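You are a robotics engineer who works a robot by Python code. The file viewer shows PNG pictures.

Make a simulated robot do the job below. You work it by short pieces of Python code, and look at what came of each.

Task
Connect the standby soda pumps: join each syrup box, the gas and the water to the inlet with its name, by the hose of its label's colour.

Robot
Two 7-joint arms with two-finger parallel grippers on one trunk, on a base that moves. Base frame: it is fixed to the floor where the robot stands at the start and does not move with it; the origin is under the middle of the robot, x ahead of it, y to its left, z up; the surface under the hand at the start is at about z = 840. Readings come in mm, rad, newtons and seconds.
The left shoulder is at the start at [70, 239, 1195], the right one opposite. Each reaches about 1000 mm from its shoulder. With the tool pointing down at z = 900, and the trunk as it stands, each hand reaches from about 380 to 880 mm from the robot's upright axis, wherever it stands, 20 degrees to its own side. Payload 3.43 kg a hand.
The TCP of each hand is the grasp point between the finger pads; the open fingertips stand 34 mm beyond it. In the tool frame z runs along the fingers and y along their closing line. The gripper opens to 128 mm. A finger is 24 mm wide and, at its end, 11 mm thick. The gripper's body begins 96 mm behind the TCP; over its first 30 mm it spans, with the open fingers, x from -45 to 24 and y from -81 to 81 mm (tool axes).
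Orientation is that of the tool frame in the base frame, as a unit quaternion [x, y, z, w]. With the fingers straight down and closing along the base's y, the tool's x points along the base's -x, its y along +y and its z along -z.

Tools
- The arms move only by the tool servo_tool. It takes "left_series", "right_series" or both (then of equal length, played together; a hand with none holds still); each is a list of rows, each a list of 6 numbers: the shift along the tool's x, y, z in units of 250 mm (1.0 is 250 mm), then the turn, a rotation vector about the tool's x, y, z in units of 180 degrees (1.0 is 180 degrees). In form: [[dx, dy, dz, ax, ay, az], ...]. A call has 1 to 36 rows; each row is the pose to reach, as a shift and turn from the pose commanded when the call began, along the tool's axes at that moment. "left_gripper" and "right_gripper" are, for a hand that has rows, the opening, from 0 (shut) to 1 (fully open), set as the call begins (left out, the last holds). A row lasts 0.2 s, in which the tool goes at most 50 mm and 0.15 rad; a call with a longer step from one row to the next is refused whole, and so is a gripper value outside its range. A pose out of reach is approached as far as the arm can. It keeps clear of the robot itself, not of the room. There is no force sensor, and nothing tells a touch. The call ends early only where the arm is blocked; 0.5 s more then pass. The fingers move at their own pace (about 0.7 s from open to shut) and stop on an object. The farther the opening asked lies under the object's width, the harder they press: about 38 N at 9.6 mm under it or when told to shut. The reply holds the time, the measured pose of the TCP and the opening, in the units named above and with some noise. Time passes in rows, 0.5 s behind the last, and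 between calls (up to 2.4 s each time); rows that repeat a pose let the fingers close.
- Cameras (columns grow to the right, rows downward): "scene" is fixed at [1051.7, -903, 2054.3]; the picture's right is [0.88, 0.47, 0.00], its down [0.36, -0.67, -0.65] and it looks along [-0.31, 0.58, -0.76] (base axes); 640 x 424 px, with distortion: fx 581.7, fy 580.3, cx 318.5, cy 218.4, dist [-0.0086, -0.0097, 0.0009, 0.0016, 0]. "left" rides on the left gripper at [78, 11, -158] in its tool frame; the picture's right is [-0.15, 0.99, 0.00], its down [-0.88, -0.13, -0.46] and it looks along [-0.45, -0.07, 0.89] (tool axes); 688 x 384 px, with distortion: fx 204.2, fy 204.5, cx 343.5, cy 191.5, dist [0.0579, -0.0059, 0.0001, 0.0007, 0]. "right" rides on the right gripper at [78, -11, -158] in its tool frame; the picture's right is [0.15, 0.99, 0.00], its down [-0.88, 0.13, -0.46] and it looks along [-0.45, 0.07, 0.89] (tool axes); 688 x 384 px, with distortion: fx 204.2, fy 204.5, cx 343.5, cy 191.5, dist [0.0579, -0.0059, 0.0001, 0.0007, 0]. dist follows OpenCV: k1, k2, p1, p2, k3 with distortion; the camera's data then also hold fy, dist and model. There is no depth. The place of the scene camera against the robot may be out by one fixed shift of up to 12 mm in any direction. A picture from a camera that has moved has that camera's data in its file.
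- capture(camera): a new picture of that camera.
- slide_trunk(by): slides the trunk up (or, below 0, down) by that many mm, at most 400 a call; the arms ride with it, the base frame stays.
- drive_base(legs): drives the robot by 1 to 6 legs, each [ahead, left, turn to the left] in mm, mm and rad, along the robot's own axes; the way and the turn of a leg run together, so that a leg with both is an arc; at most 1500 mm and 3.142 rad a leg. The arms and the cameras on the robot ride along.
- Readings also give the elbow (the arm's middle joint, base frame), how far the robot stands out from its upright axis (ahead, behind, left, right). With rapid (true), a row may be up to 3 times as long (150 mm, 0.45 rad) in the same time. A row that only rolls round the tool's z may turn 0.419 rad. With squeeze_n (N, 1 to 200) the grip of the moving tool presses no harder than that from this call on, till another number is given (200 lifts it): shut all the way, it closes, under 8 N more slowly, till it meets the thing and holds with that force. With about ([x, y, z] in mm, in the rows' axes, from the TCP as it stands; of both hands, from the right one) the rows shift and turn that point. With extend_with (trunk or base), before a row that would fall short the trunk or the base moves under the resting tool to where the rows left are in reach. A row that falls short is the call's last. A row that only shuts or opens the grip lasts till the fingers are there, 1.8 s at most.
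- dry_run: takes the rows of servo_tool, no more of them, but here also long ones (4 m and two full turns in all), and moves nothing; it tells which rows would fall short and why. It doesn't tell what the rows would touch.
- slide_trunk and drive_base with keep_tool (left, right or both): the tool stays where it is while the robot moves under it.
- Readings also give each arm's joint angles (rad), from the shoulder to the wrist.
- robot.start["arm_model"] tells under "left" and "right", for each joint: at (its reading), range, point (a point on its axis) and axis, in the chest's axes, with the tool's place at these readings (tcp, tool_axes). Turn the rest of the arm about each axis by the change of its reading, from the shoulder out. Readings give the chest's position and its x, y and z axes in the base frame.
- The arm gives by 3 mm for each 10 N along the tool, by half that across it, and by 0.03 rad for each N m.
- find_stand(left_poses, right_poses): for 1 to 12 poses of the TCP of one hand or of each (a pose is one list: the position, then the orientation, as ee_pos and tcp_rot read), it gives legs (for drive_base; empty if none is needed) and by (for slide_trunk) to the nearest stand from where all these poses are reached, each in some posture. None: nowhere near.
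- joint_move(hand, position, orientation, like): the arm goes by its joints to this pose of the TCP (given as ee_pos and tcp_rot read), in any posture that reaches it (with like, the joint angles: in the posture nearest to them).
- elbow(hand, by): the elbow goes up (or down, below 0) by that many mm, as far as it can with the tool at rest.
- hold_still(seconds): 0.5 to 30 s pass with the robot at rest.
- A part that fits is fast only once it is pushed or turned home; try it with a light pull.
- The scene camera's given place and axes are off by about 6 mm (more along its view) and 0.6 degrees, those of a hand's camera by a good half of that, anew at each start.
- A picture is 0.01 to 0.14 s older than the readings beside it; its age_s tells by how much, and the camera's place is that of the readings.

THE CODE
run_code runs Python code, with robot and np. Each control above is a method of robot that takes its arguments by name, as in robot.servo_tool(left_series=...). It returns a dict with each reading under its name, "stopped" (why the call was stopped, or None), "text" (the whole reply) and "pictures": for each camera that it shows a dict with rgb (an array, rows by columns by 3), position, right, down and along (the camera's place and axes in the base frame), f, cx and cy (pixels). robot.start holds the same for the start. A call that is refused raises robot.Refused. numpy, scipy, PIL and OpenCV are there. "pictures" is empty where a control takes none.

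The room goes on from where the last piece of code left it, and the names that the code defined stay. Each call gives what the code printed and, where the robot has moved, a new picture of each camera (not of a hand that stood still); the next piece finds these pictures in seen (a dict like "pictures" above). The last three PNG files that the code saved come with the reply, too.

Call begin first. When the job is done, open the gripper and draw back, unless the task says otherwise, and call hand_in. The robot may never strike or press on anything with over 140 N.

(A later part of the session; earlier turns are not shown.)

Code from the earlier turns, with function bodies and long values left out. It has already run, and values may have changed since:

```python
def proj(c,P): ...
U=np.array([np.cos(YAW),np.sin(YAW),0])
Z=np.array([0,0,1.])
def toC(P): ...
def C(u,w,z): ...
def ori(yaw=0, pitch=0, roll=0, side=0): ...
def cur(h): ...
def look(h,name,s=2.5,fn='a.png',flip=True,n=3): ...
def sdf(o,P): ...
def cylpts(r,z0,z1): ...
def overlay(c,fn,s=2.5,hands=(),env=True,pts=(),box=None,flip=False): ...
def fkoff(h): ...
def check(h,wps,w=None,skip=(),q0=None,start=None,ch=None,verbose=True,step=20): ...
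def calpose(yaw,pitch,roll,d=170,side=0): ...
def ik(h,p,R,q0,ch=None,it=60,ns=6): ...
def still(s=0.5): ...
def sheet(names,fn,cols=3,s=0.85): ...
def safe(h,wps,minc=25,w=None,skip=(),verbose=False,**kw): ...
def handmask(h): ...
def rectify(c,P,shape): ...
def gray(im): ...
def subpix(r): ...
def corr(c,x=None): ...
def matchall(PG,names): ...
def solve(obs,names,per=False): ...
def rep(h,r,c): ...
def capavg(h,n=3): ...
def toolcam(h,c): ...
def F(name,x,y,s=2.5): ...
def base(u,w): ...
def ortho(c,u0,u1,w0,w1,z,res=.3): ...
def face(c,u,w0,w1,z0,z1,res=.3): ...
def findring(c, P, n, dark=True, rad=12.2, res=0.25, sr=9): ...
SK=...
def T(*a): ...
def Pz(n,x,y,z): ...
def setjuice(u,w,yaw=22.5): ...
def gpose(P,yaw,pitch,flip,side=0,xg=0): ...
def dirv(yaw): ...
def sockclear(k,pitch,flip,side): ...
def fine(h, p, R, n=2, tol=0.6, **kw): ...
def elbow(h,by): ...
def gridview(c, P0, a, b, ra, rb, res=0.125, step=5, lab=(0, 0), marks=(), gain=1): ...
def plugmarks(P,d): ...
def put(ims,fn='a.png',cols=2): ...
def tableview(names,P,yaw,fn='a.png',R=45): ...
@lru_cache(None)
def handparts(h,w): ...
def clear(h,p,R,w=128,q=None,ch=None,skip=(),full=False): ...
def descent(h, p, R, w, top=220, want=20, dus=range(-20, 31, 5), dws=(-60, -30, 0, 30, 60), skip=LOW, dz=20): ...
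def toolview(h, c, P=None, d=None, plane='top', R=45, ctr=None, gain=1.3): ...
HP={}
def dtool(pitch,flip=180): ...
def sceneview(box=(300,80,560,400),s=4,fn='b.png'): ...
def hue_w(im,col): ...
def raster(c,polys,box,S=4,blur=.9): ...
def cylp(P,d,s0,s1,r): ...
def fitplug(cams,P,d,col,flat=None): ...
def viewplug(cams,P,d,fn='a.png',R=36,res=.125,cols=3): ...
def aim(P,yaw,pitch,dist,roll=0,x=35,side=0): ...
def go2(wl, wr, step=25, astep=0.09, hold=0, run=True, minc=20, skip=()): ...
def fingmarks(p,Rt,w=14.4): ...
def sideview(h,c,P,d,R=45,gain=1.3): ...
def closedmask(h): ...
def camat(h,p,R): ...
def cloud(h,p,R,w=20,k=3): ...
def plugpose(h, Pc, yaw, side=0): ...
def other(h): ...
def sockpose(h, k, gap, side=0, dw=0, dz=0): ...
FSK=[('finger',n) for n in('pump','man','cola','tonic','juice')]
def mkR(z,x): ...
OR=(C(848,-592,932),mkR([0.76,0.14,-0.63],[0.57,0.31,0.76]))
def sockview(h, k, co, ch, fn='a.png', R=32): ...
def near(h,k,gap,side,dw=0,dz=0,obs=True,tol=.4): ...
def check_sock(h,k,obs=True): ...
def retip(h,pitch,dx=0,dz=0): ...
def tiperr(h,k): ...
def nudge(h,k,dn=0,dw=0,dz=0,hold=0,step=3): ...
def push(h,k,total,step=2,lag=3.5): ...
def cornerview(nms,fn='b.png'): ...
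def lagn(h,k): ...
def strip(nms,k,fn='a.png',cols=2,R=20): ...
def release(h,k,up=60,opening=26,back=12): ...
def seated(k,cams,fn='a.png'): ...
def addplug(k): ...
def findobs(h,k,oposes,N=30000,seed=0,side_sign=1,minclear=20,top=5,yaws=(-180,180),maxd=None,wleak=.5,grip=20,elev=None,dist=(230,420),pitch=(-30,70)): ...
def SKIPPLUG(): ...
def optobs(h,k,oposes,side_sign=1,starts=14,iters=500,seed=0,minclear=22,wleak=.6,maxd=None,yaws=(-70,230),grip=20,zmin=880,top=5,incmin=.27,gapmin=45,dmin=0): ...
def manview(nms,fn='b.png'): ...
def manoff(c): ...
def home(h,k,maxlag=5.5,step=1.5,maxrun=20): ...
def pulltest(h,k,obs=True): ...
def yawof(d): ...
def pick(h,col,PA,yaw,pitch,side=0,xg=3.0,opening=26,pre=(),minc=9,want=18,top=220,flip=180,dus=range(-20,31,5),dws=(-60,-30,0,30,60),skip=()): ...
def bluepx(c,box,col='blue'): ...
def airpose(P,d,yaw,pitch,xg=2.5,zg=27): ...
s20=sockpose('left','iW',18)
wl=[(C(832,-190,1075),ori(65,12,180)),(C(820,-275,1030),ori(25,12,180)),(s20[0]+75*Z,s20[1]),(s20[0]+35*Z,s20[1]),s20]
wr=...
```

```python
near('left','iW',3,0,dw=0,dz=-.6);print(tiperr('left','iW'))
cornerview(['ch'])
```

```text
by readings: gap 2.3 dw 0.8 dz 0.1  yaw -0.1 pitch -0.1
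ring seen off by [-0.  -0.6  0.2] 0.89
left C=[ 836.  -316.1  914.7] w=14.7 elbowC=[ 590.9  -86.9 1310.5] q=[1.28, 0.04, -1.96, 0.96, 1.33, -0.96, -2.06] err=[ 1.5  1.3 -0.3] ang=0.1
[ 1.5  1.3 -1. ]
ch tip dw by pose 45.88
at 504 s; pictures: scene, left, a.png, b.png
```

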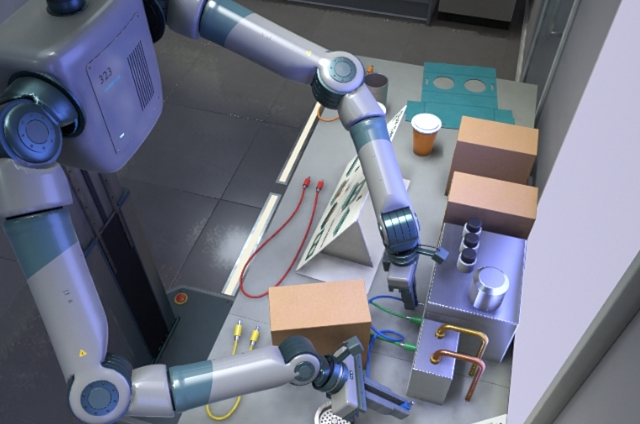

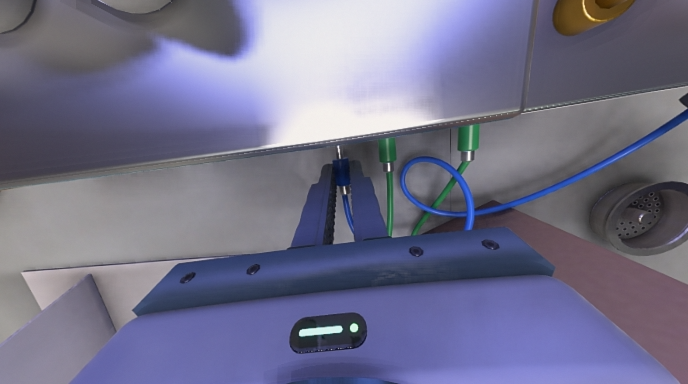

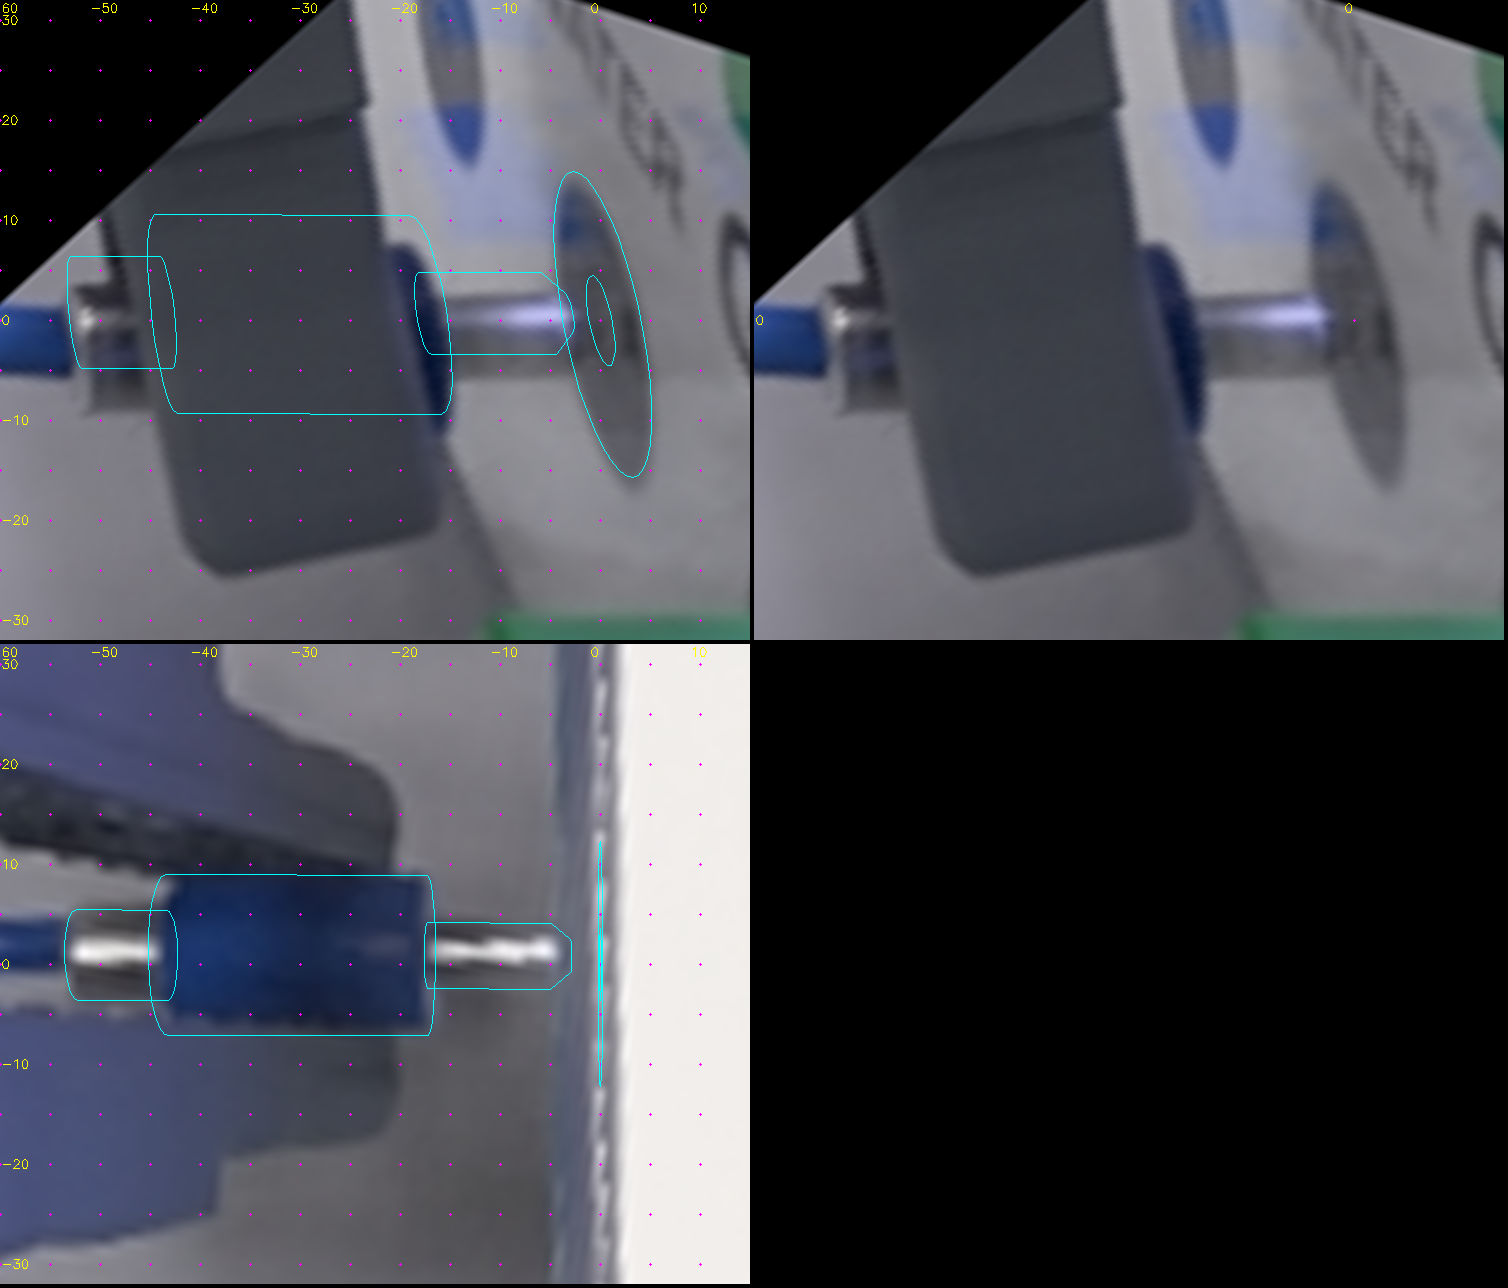

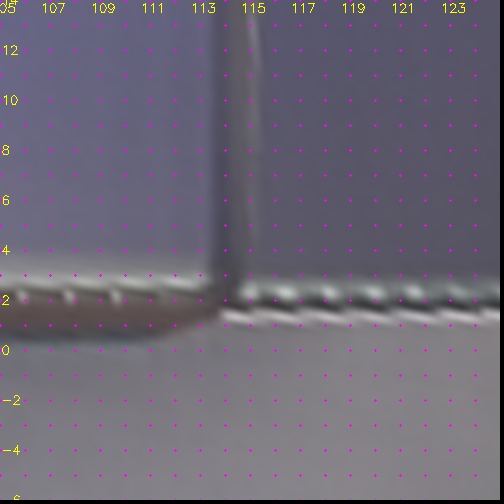

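```python
nudge('left','iW',0,-1.0,.6,hold=1);print(tiperr('left','iW'))
push('left','iW',8,step=2,lag=2.6)
check_sock('left','iW')
```

```text
[ 2.4 -1.2  0.8]
cmd 0.4 gap,dw,dz [ 1.5 -1.1 -0.4] lag 1.1 14.7
cmd -1.6 gap,dw,dz [-1.5  0.5  0.4] lag 0.1 14.7
cmd -3.6 gap,dw,dz [-2.3  0.9  0.2] lag 1.3 14.7
cmd -5.6 gap,dw,dz [-4.7 -0.   0.3] lag 0.9 14.7
by readings: gap -4.4 dw 0.7 dz 0.5  yaw 0.1 pitch 0.0
ring seen off by [-0.  -0.9 -0.5] 0.81
left C=[ 842.2 -317.5  915.9] w=14.7 elbowC=[ 588.3  -91.7 1308.8] q=[1.27, 0.03, -1.95, 0.92, 1.34, -0.96, -2.09] err=[-0.3  0.9  0.3] ang=0.2
at 510 s; pictures: scene, left, a.png
```

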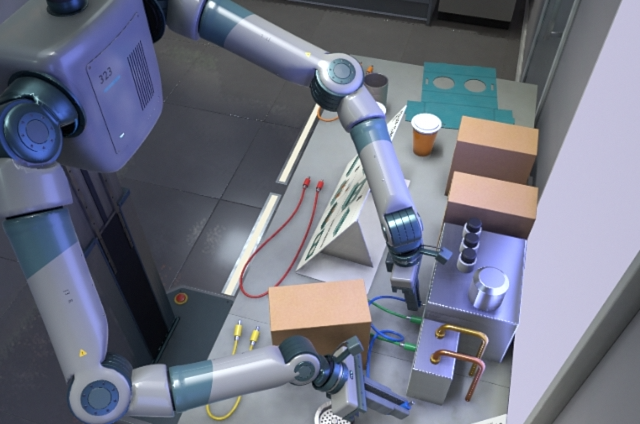

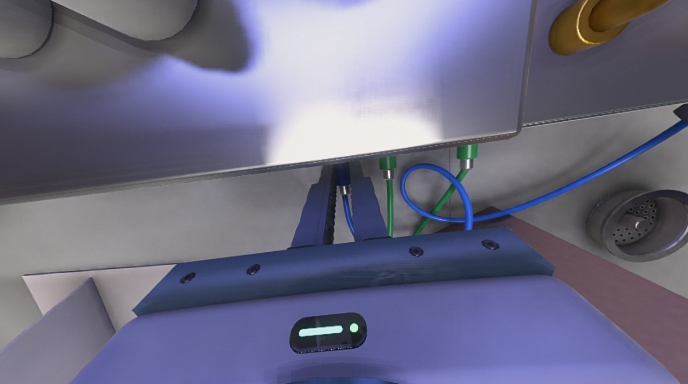

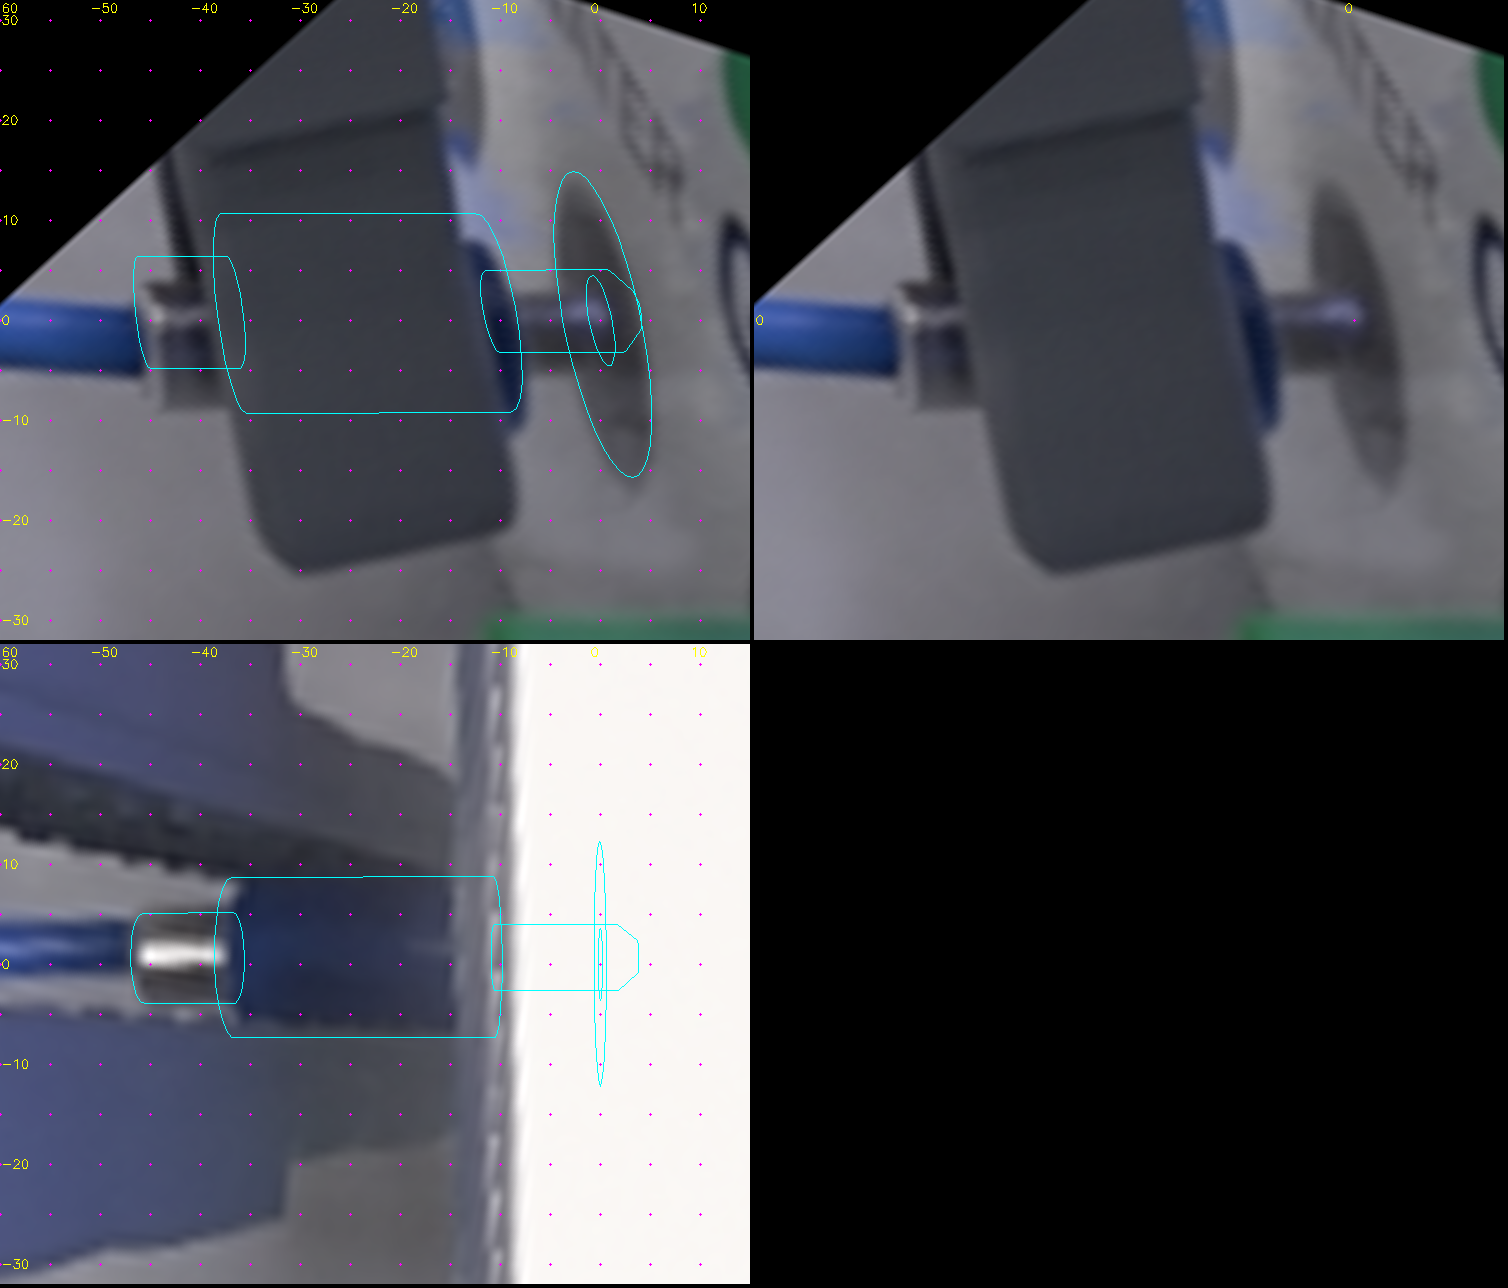

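```python
home('left','iW');check_sock('left','iW')
```

```text
gap,dw,dz [-4.7 -0.   0.3] lag 1.8
gap,dw,dz [-7.7  0.9  0.2] lag 0.3
gap,dw,dz [-8.8  0.9  0.9] lag 0.6
gap,dw,dz [-9.3  1.6 -0.2] lag 1.6
gap,dw,dz [-9.4 -0.2  0.5] lag 2.9
gap,dw,dz [-9.3 -0.6 -0.3] lag 4.4
gap,dw,dz [-11.3   0.9  -0.3] lag 3.9
gap,dw,dz [-14.2   1.1  -0. ] lag 2.6
gap,dw,dz [-14.6   1.3  -0.1] lag 3.7
gap,dw,dz [-14.9   1.2  -0.2] lag 4.8
gap,dw,dz [-14.9   1.2  -0.2] lag 6.2
by readings: gap -15.0 dw 0.6 dz 0.1  yaw 0.0 pitch -0.9
ring seen off by [-0.1 -6.5  3.1] 0.63
left C=[ 852.8 -316.3  916. ] w=14.7 elbowC=[ 587.  -108.2 1303.4] q=[1.25, 0.0, -1.92, 0.82, 1.39, -0.98, -2.19] err=[-6.2  2.3  0.4] ang=0.9
at 517 s; pictures: scene, left, a.png
```

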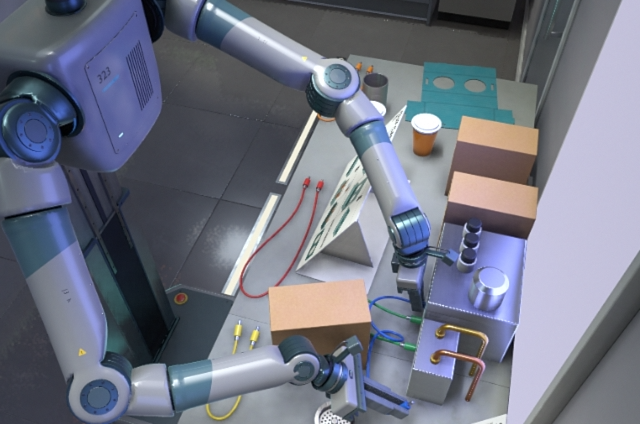

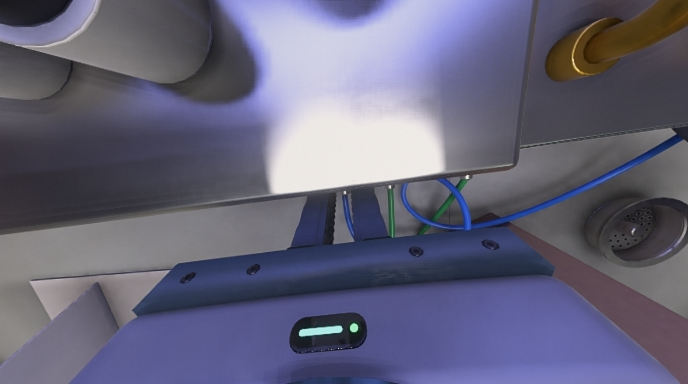

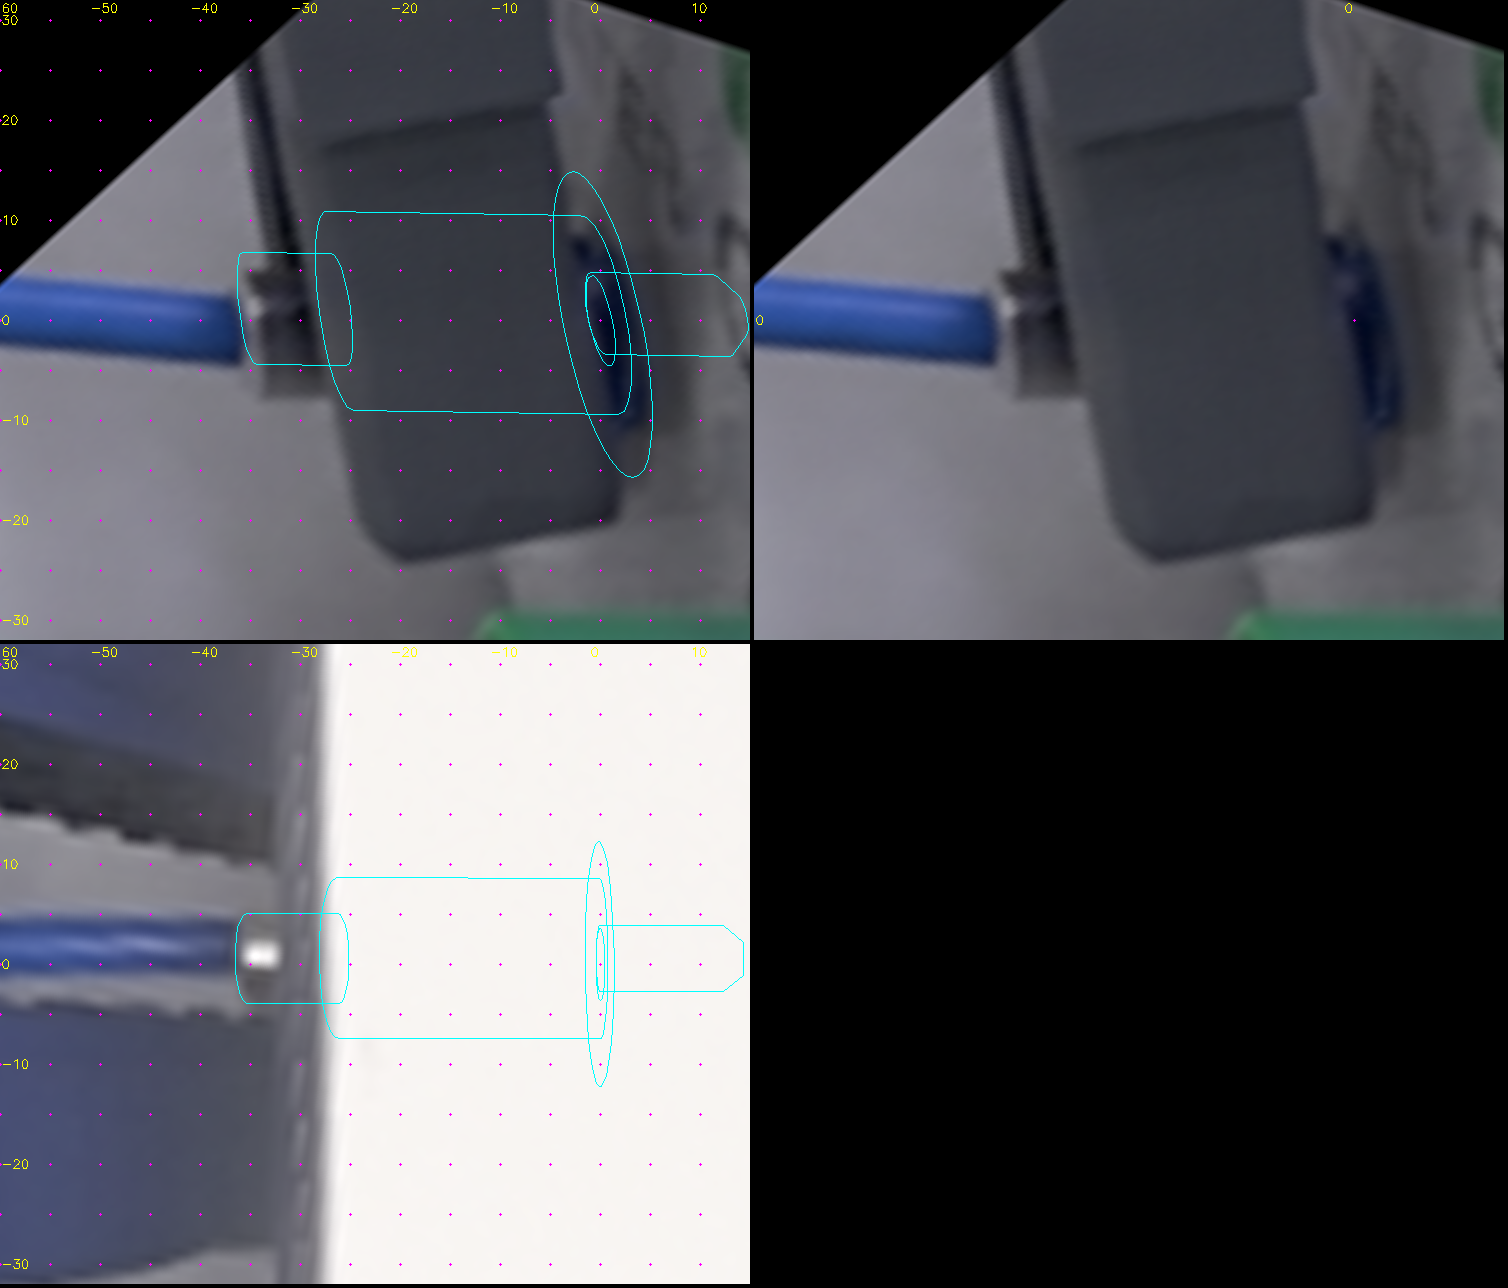

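```python
pulltest('left','iW');release('left','iW');addplug('iW');still()
c1=look('right','s1',fn=None);c2=look('left','s2',fn=None);seated('iW',[c1,c2])
```

```text
pull: moved 0.0 lag -1.9
back [-14.8   1.2  -0.1] 1.2909463230558842
left C=[ 825.3 -317.1  976. ] w=26.6 elbowC=[ 603.5  -61.8 1356.8] q=[1.39, 0.1, -1.97, 1.16, 1.34, -1.02, -1.95] err=[-0.8  1.2  1.7] ang=0.3
view off the face by 18 deg
view off the face by 2 deg
at 523 s; pictures: scene, left, b.png, a.png
```

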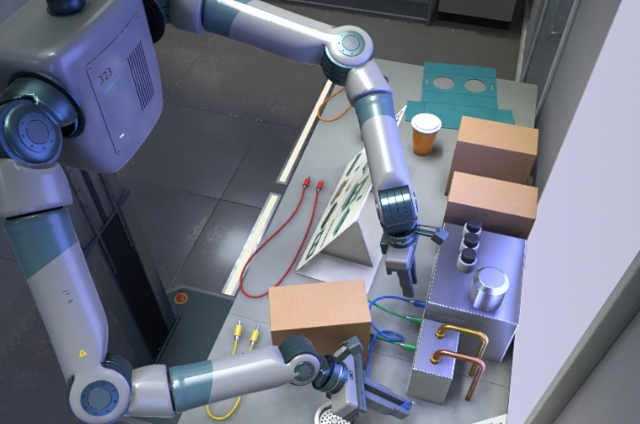

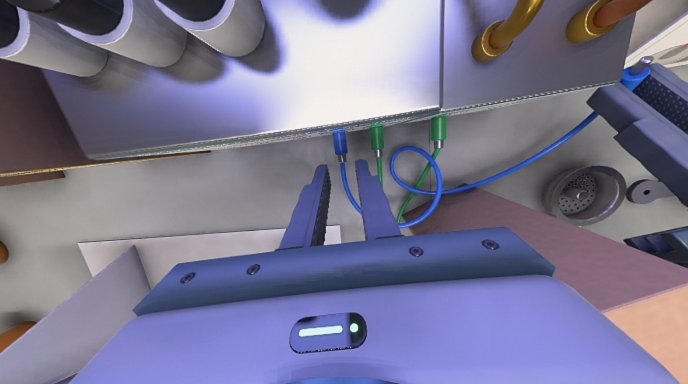

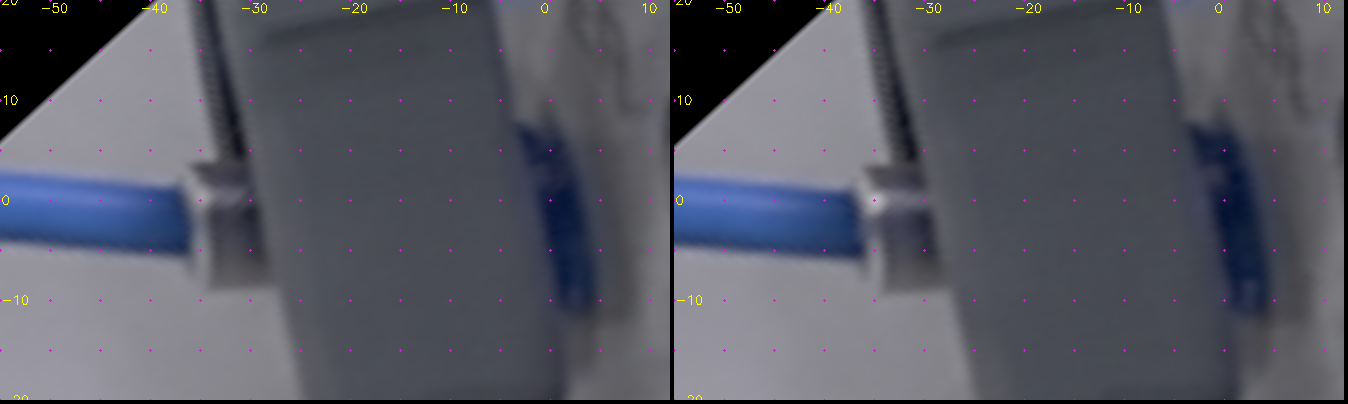

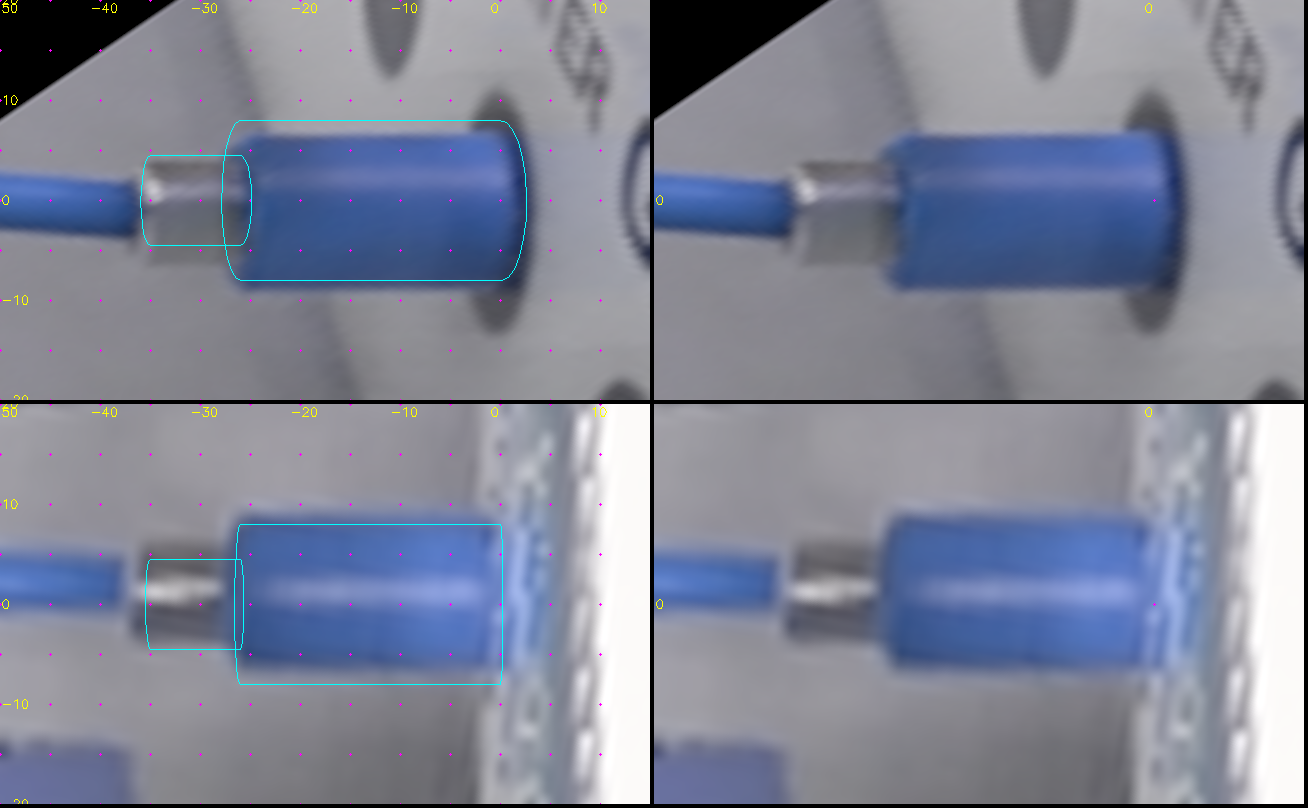

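```python
p,R=cur('left');safe('left',[(p+C(-5,10,120),R),(C(815,-260,1230),R)],grip=20/128,minc=20)
for side in(22,26,30,34):
    print(side,[clear('right',*sockpose('right','water',g_,side),16,skip=FSK+SKIPPLUG()) for g_ in(14,0,-15)])
op=[sockpose('right','water',g_,28) for g_ in(2,-15,14)]
opts=optobs('left','water',op,side_sign=1,yaws=(150,235),starts=10,iters=400)
```

```text
left C=[ 814.9 -258.6 1232.2] w=20.4 elbowC=[ 590.8   33.7 1517.2] q=[1.76, 0.33, -1.82, 1.52, 1.55, -1.31, -1.96] err=[-0.1  1.4  2.2] ang=0.2
22 [(20.4, 'body', 'juice'), (30.1, 'body', 'juice'), (27.7, 'body', 'pipes2')]
26 [(21.2, 'body', 'juice'), (35.1, 'body', 'juice'), (28.4, 'body', 'pipes2')]
30 [(23.2, 'body', 'juice'), (36.5, 'body', 'juice'), (29.7, 'body', 'pipes2')]
34 [(28.5, 'body', 'juice'), (36.0, 'finger', 'table'), (31.6, 'body', 'pipes2')]
0 f 1.11 sz 0.65 leak 0.78 inc 0.37 [ 731.  -265.1  908.5] ypS [193.  34.   2.] cam [ 750.9 -243.2 1084.4] way (2.3, 'finger', 'sign') ik 0.93 180 [ 92. 316.] [1.2, -0.1, -2.2, 0.3, -0.8, 1.5, -2.7]
1 f 1.16 sz 0.75 leak 0.68 inc 0.30 [ 779.8 -167.8  941.4] ypS [231.  22.   6.] cam [ 748.7 -159.6 1116.9] way (20.7, 'body', 'sign') ik 0.98 278 [93. 43.] [1.4, 0.4, -2.2, 1.1, -0.8, 0.9, -1.9]
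2 f 1.19 sz 0.74 leak 0.75 inc 0.38 [ 725.4 -275.1  907.6] ypS [220.  39.   2.] cam [ 745.2 -237.3 1080.9] way (-1.9, 'finger', 'sign') ik 1.04 192 [ 90. 201.] [1.2, 0.1, -2.2, 0.7, -0.5, 1.2, -2.3]
3 f 1.21 sz 0.68 leak 0.88 inc 0.41 [ 754.9 -268.3  911.4] ypS [233.  24.   0.] cam [ 741.1 -265.9 1089.3] way (15.4, 'body', 'sign') ik 1.10 184 [ 90. 105.] [1.4, 0.2, -2.2, 1.0, -0.8, 0.9, -1.8]
4 f 1.24 sz 0.75 leak 0.81 inc 0.36 [ 759.6 -241.6  922.4] ypS [197.  23.   0.] cam [ 748.3 -233.  1100.3] way (22.3, 'body', 'pump') ik 0.90 196 [ 91. 252.] [1.3, 0.1, -2.2, 0.7, -0.9, 1.2, -2.4]
at 526 s; pictures: scene, left
```

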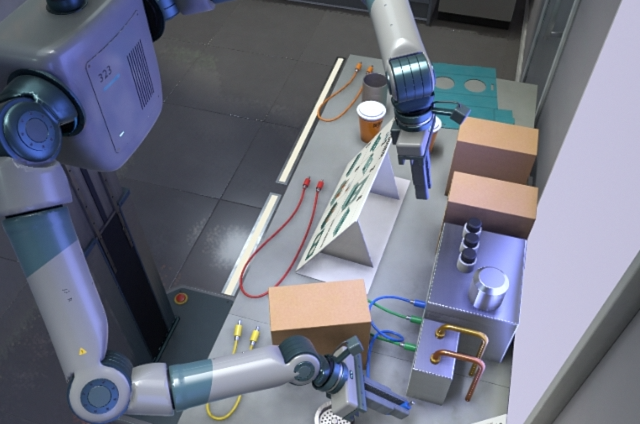

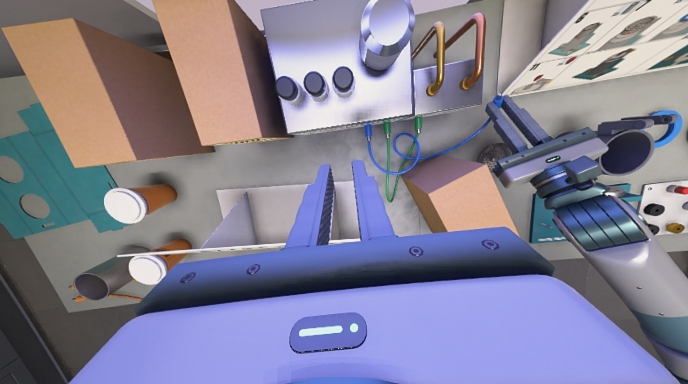

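```python
Ro=ori(224,4,180,4)
for dw_ in(0,-20,-40,-60): print(dw_,clear('left',C(820.6,-185.7+dw_,941),Ro,20,full=True))
po=C(820,-215,941)
lw=[(C(815,-240,1230),ori(75,10,180)),(C(818,-225,1230),ori(150,8,180)),(po+289*Z,Ro),(po,Ro)]
check('left',lw)
safe('left',lw,minc=20)
SD=30
t14=sockpose('right','water',13,SD)
rw=[(C(843,-600,945),ori(10,35,180,10)),(C(835,-575,930),ori(0,15,180,25)),(t14[0]+C(2,-25,5),t14[1]),t14]
check('right',rw,skip=FSK+SKIPPLUG())
```

```text
0 [(25.4, 'body', 'pump'), (25.4, 'body', 'tonic'), (27.6, 'finger', 'pump'), (30.9, 'cam', 'sign')]
-20 [(25.3, 'body', 'pump'), (27.4, 'finger', 'pump'), (32.4, 'cam', 'sign'), (37.1, 'body', 'heads')]
-40 [(25.3, 'body', 'pump'), (27.3, 'finger', 'pump'), (33.9, 'cam', 'sign'), (37.1, 'body', 'heads')]
-60 [(25.3, 'body', 'pump'), (27.1, 'finger', 'pump'), (35.5, 'cam', 'sign'), (37.1, 'body', 'heads')]
   [ 815. -240. 1230.] (100.0, 'finger', 'sign') ikerr 0.000 [1.76, 0.23, -1.86, 1.31, 1.69, -1.5, -0.79]
   [ 818. -225. 1230.] (101.4, 'finger', 'sign') ikerr 0.000 [1.75, 0.23, -1.89, 1.15, 1.89, -1.53, 0.33]
   [ 820. -215. 1230.] (103.6, 'finger', 'sign') ikerr 0.000 [1.82, 0.36, -1.97, 1.34, 1.94, -1.26, 1.64]
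   [ 820. -215.  941.] (25.4, 'body', 'pump') ikerr 0.000 [1.38, 0.23, -2.07, 1.04, 1.78, -0.94, 1.53]
left C=[ 820.2 -215.5  942.4] w=20.4 elbowC=[ 596.1   -6.9 1359.9] q=[1.4, 0.23, -2.1, 1.05, 1.8, -0.92, 1.53] err=[ 0.2 -0.5  1.4] ang=0.2
   [ 843. -600.  945.] (38.7, 'body', 'juice') ikerr 0.000 [0.6, 0.65, -0.77, 1.46, -2.36, 0.92, 0.41]
   [ 835. -575.  930.] (49.6, 'finger', 'table') ikerr 0.000 [0.71, 0.56, -0.75, 1.2, -1.98, 1.13, 0.34]
   [ 829.6 -534.1  921.4] (42.0, 'body', 'juice') ikerr 0.000 [0.8, 0.45, -0.77, 0.96, -1.84, 1.29, 0.2]
   [ 827.6 -509.1  916.4] (24.2, 'body', 'juice') ikerr 0.000 [0.79, 0.42, -0.78, 0.98, -1.86, 1.27, 0.24]
at 536 s; pictures: scene, left
```

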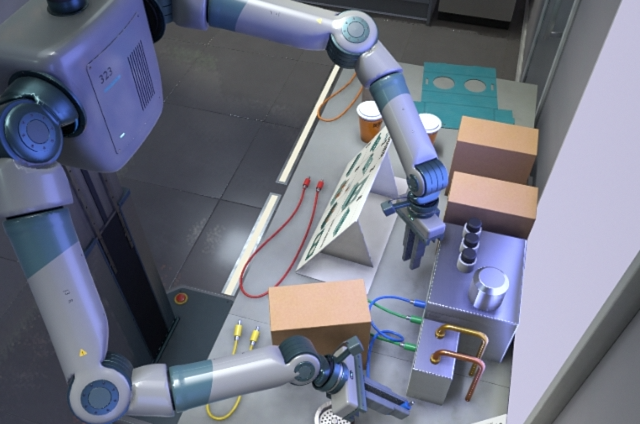

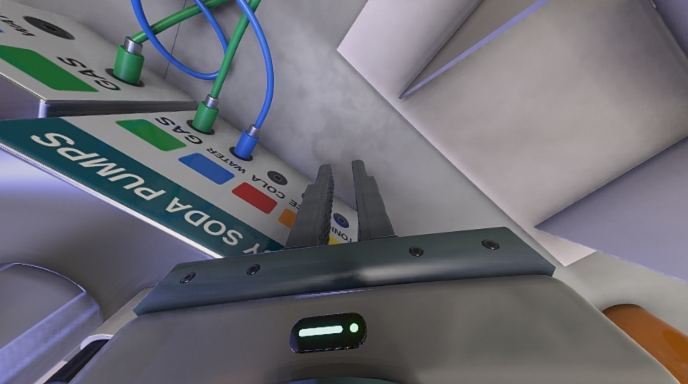

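```python
for (pp,o) in [((805,-222,938),(222,12,180,4)),((795,-228,934),(220,15,180,4)),((785,-232,930),(218,18,180,2))]:
    R=ori(*o);c=camat('left',C(*pp),R);print(pp,clear('left',C(*pp),R,20),toC(c['position']),proj(c,[SK['water'],SK['water']-45*U]).round())
safe('left',(C(795,-228,934),ori(220,15,180,4)),minc=18,step=10)
safe('right',rw[:2],step=12,astep=.07);elbow('right',120)
check('right',rw[2:],skip=FSK+SKIPPLUG())
safe('right',rw[2:],step=10,minc=20,skip=FSK+SKIPPLUG());fine('right',*t14);still()
check_sock('right','water');print(tiperr('right','water'))
```

```text
(805, -222, 938) (16.6, 'body', 'pump') [ 757.8 -233.4 1109.7] [[87. 77.]
 [97. 32.]]
(795, -228, 934) (15.4, 'body', 'pump') [ 754.3 -231.8 1107.7] [[ 95. 104.]
 [106.  62.]]
(785, -232, 930) (11.5, 'body', 'pump') [ 755.2 -233.4 1105.9] [[ 86. 126.]
 [ 99.  85.]]
NOT RUN (15.4, 'body', 'pump') 7.011870511529454e-13 [1.32, 0.24, -1.99, 0.96, 1.96, -1.03, 1.27]
NOT RUN (24.2, 'finger', 'man') 1.584232339375502e-11 [0.71, 0.56, -0.75, 1.2, -1.98, 1.13, 0.34]
None []
right C=[ 848.6 -591.6  932.3] w=14.6 elbowC=[ 372.2 -791.2 1136.3] q=[0.48, 0.62, -0.78, 1.51, -2.87, 0.7, 0.44]
   [ 829.6 -534.1  921.4] (32.4, 'body', 'juice') ikerr 0.000 [0.81, 0.45, -0.78, 0.96, -1.82, 1.28, 0.2]
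   [ 827.6 -509.1  916.4] (24.2, 'body', 'juice') ikerr 0.000 [0.8, 0.42, -0.8, 0.98, -1.84, 1.26, 0.24]
right C=[ 827.9 -509.6  917.1] w=14.6 elbowC=[ 487.3 -710.6 1181.2] q=[0.79, 0.43, -0.8, 1.0, -1.84, 1.25, 0.24] err=[ 0.3 -0.5  0.7] ang=0.4
by readings: gap 14.1 dw -1.2 dz 0.3  yaw -0.2 pitch 0.2
ring seen off by [0.  0.9 1.7] 0.96
right C=[ 826.8 -510.   916.2] w=14.6 elbowC=[ 483.5 -714.8 1184.3] q=[0.79, 0.43, -0.8, 1.0, -1.84, 1.25, 0.25] err=[-0.8 -0.9 -0.2] ang=0.4
[13.6 -0.9 -0. ]
at 543 s; pictures: scene, right, a.png
```

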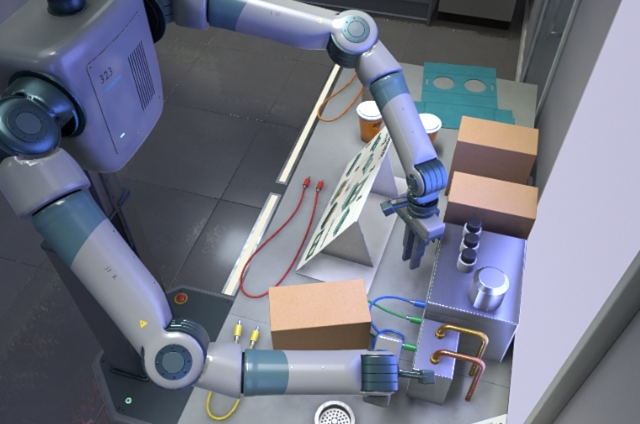

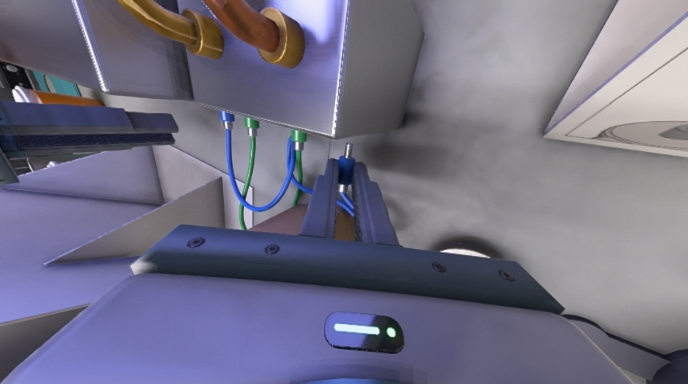

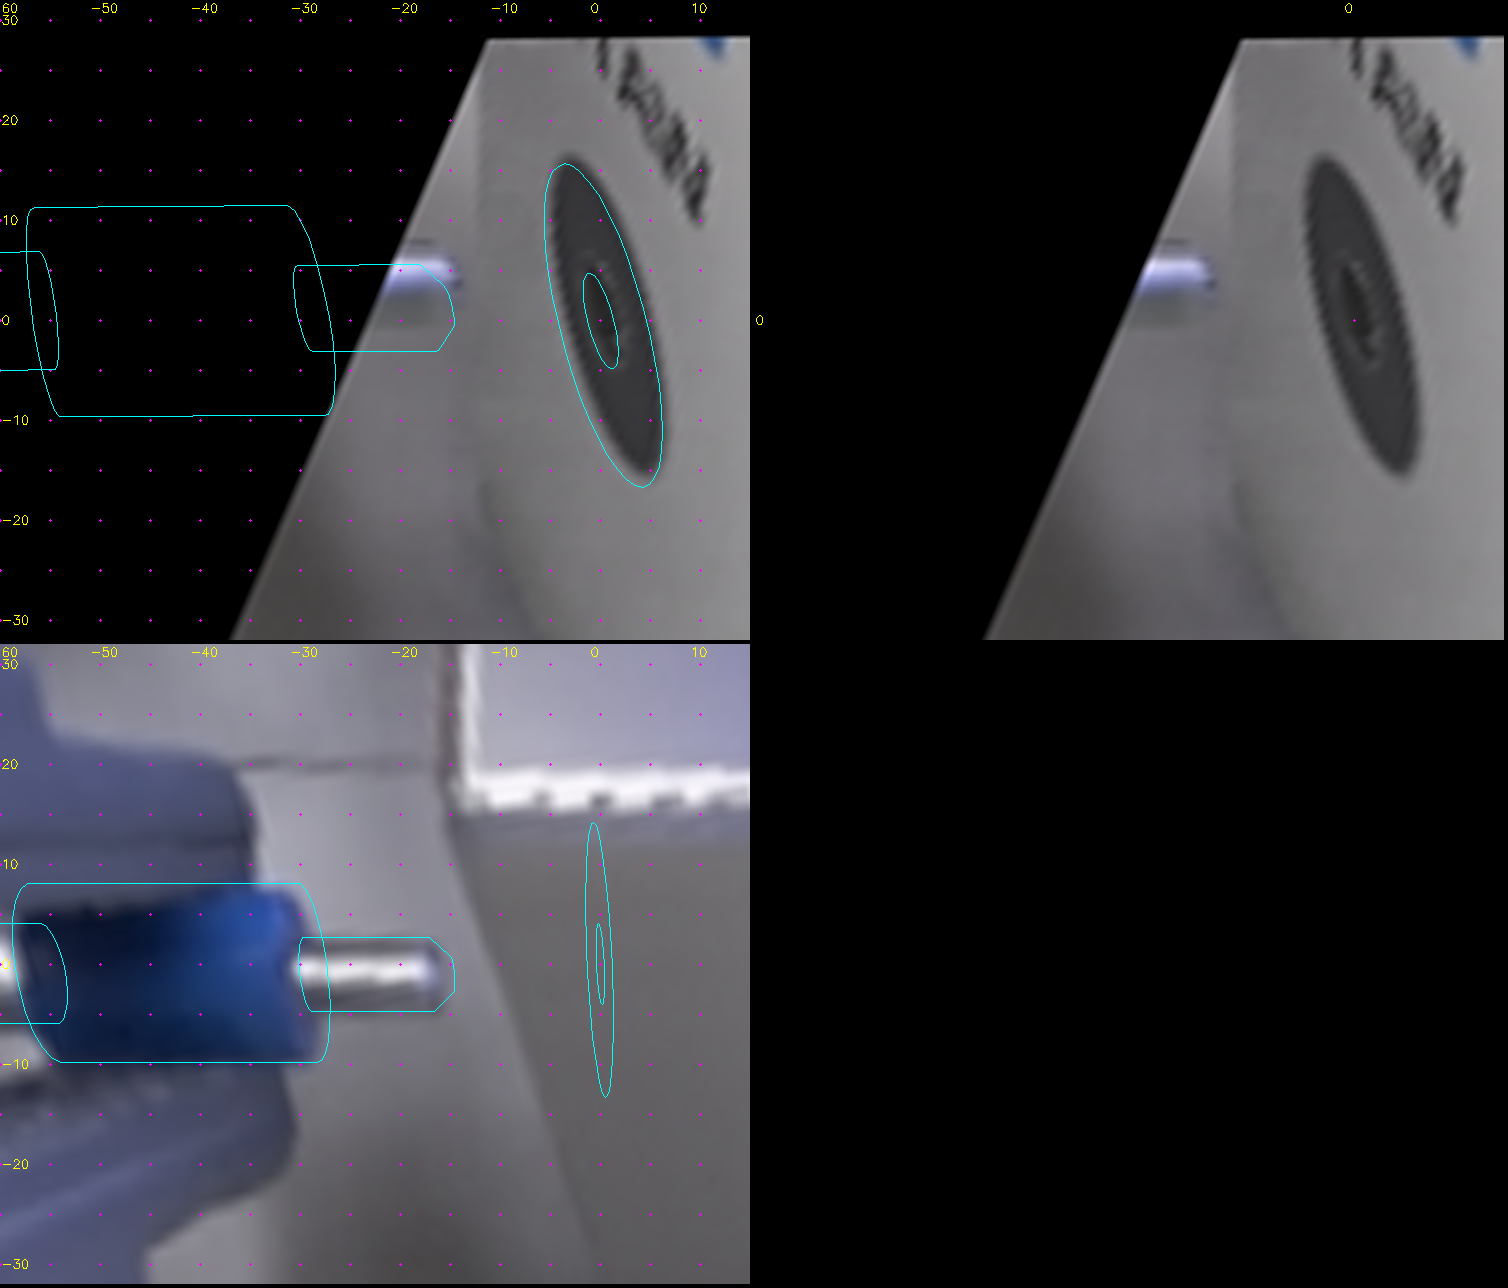

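```python
t=(C(799,-222,938),ori(222,12,180,4));print(clear('left',*t,20,full=True))
safe('left',t,minc=18,step=8)
retip('right',5,dx=-.3,dz=-1.7);print(HP['right'])
near('right','water',3,SD);print(tiperr('right','water'));manview(['ch','co'])
```

```text
[(20.7, 'body', 'pump'), (26.9, 'cam', 'sign'), (41.5, 'finger', 'pump'), (46.1, 'body', 'heads')]
left C=[ 798.8 -222.8  940.1] w=20.4 elbowC=[ 589.9    5.4 1347.1] q=[1.36, 0.26, -2.02, 1.03, 1.9, -0.98, 1.39] err=[-0.2 -0.8  2.1] ang=0.4
[array([ 2.9,  0. , 27.9]), array([1. , 0. , 0.1])]
by readings: gap 4.1 dw -1.2 dz 1.7  yaw -0.2 pitch 0.0
ring seen off by [0.  2.  1.7] 0.93
right C=[ 836.4 -509.5  914.4] w=14.6 elbowC=[ 486.8 -713.9 1180.4] q=[0.79, 0.43, -0.8, 0.99, -1.86, 1.22, 0.25] err=[-0.6 -1.7  0.4] ang=0.1
[ 3.6 -1.7  0.5]
ch [ 896.2 -582.  1064.2]
co [ 751.6 -232.6 1110.9]
at 548 s; pictures: scene, right, left, a.png, b.png
```

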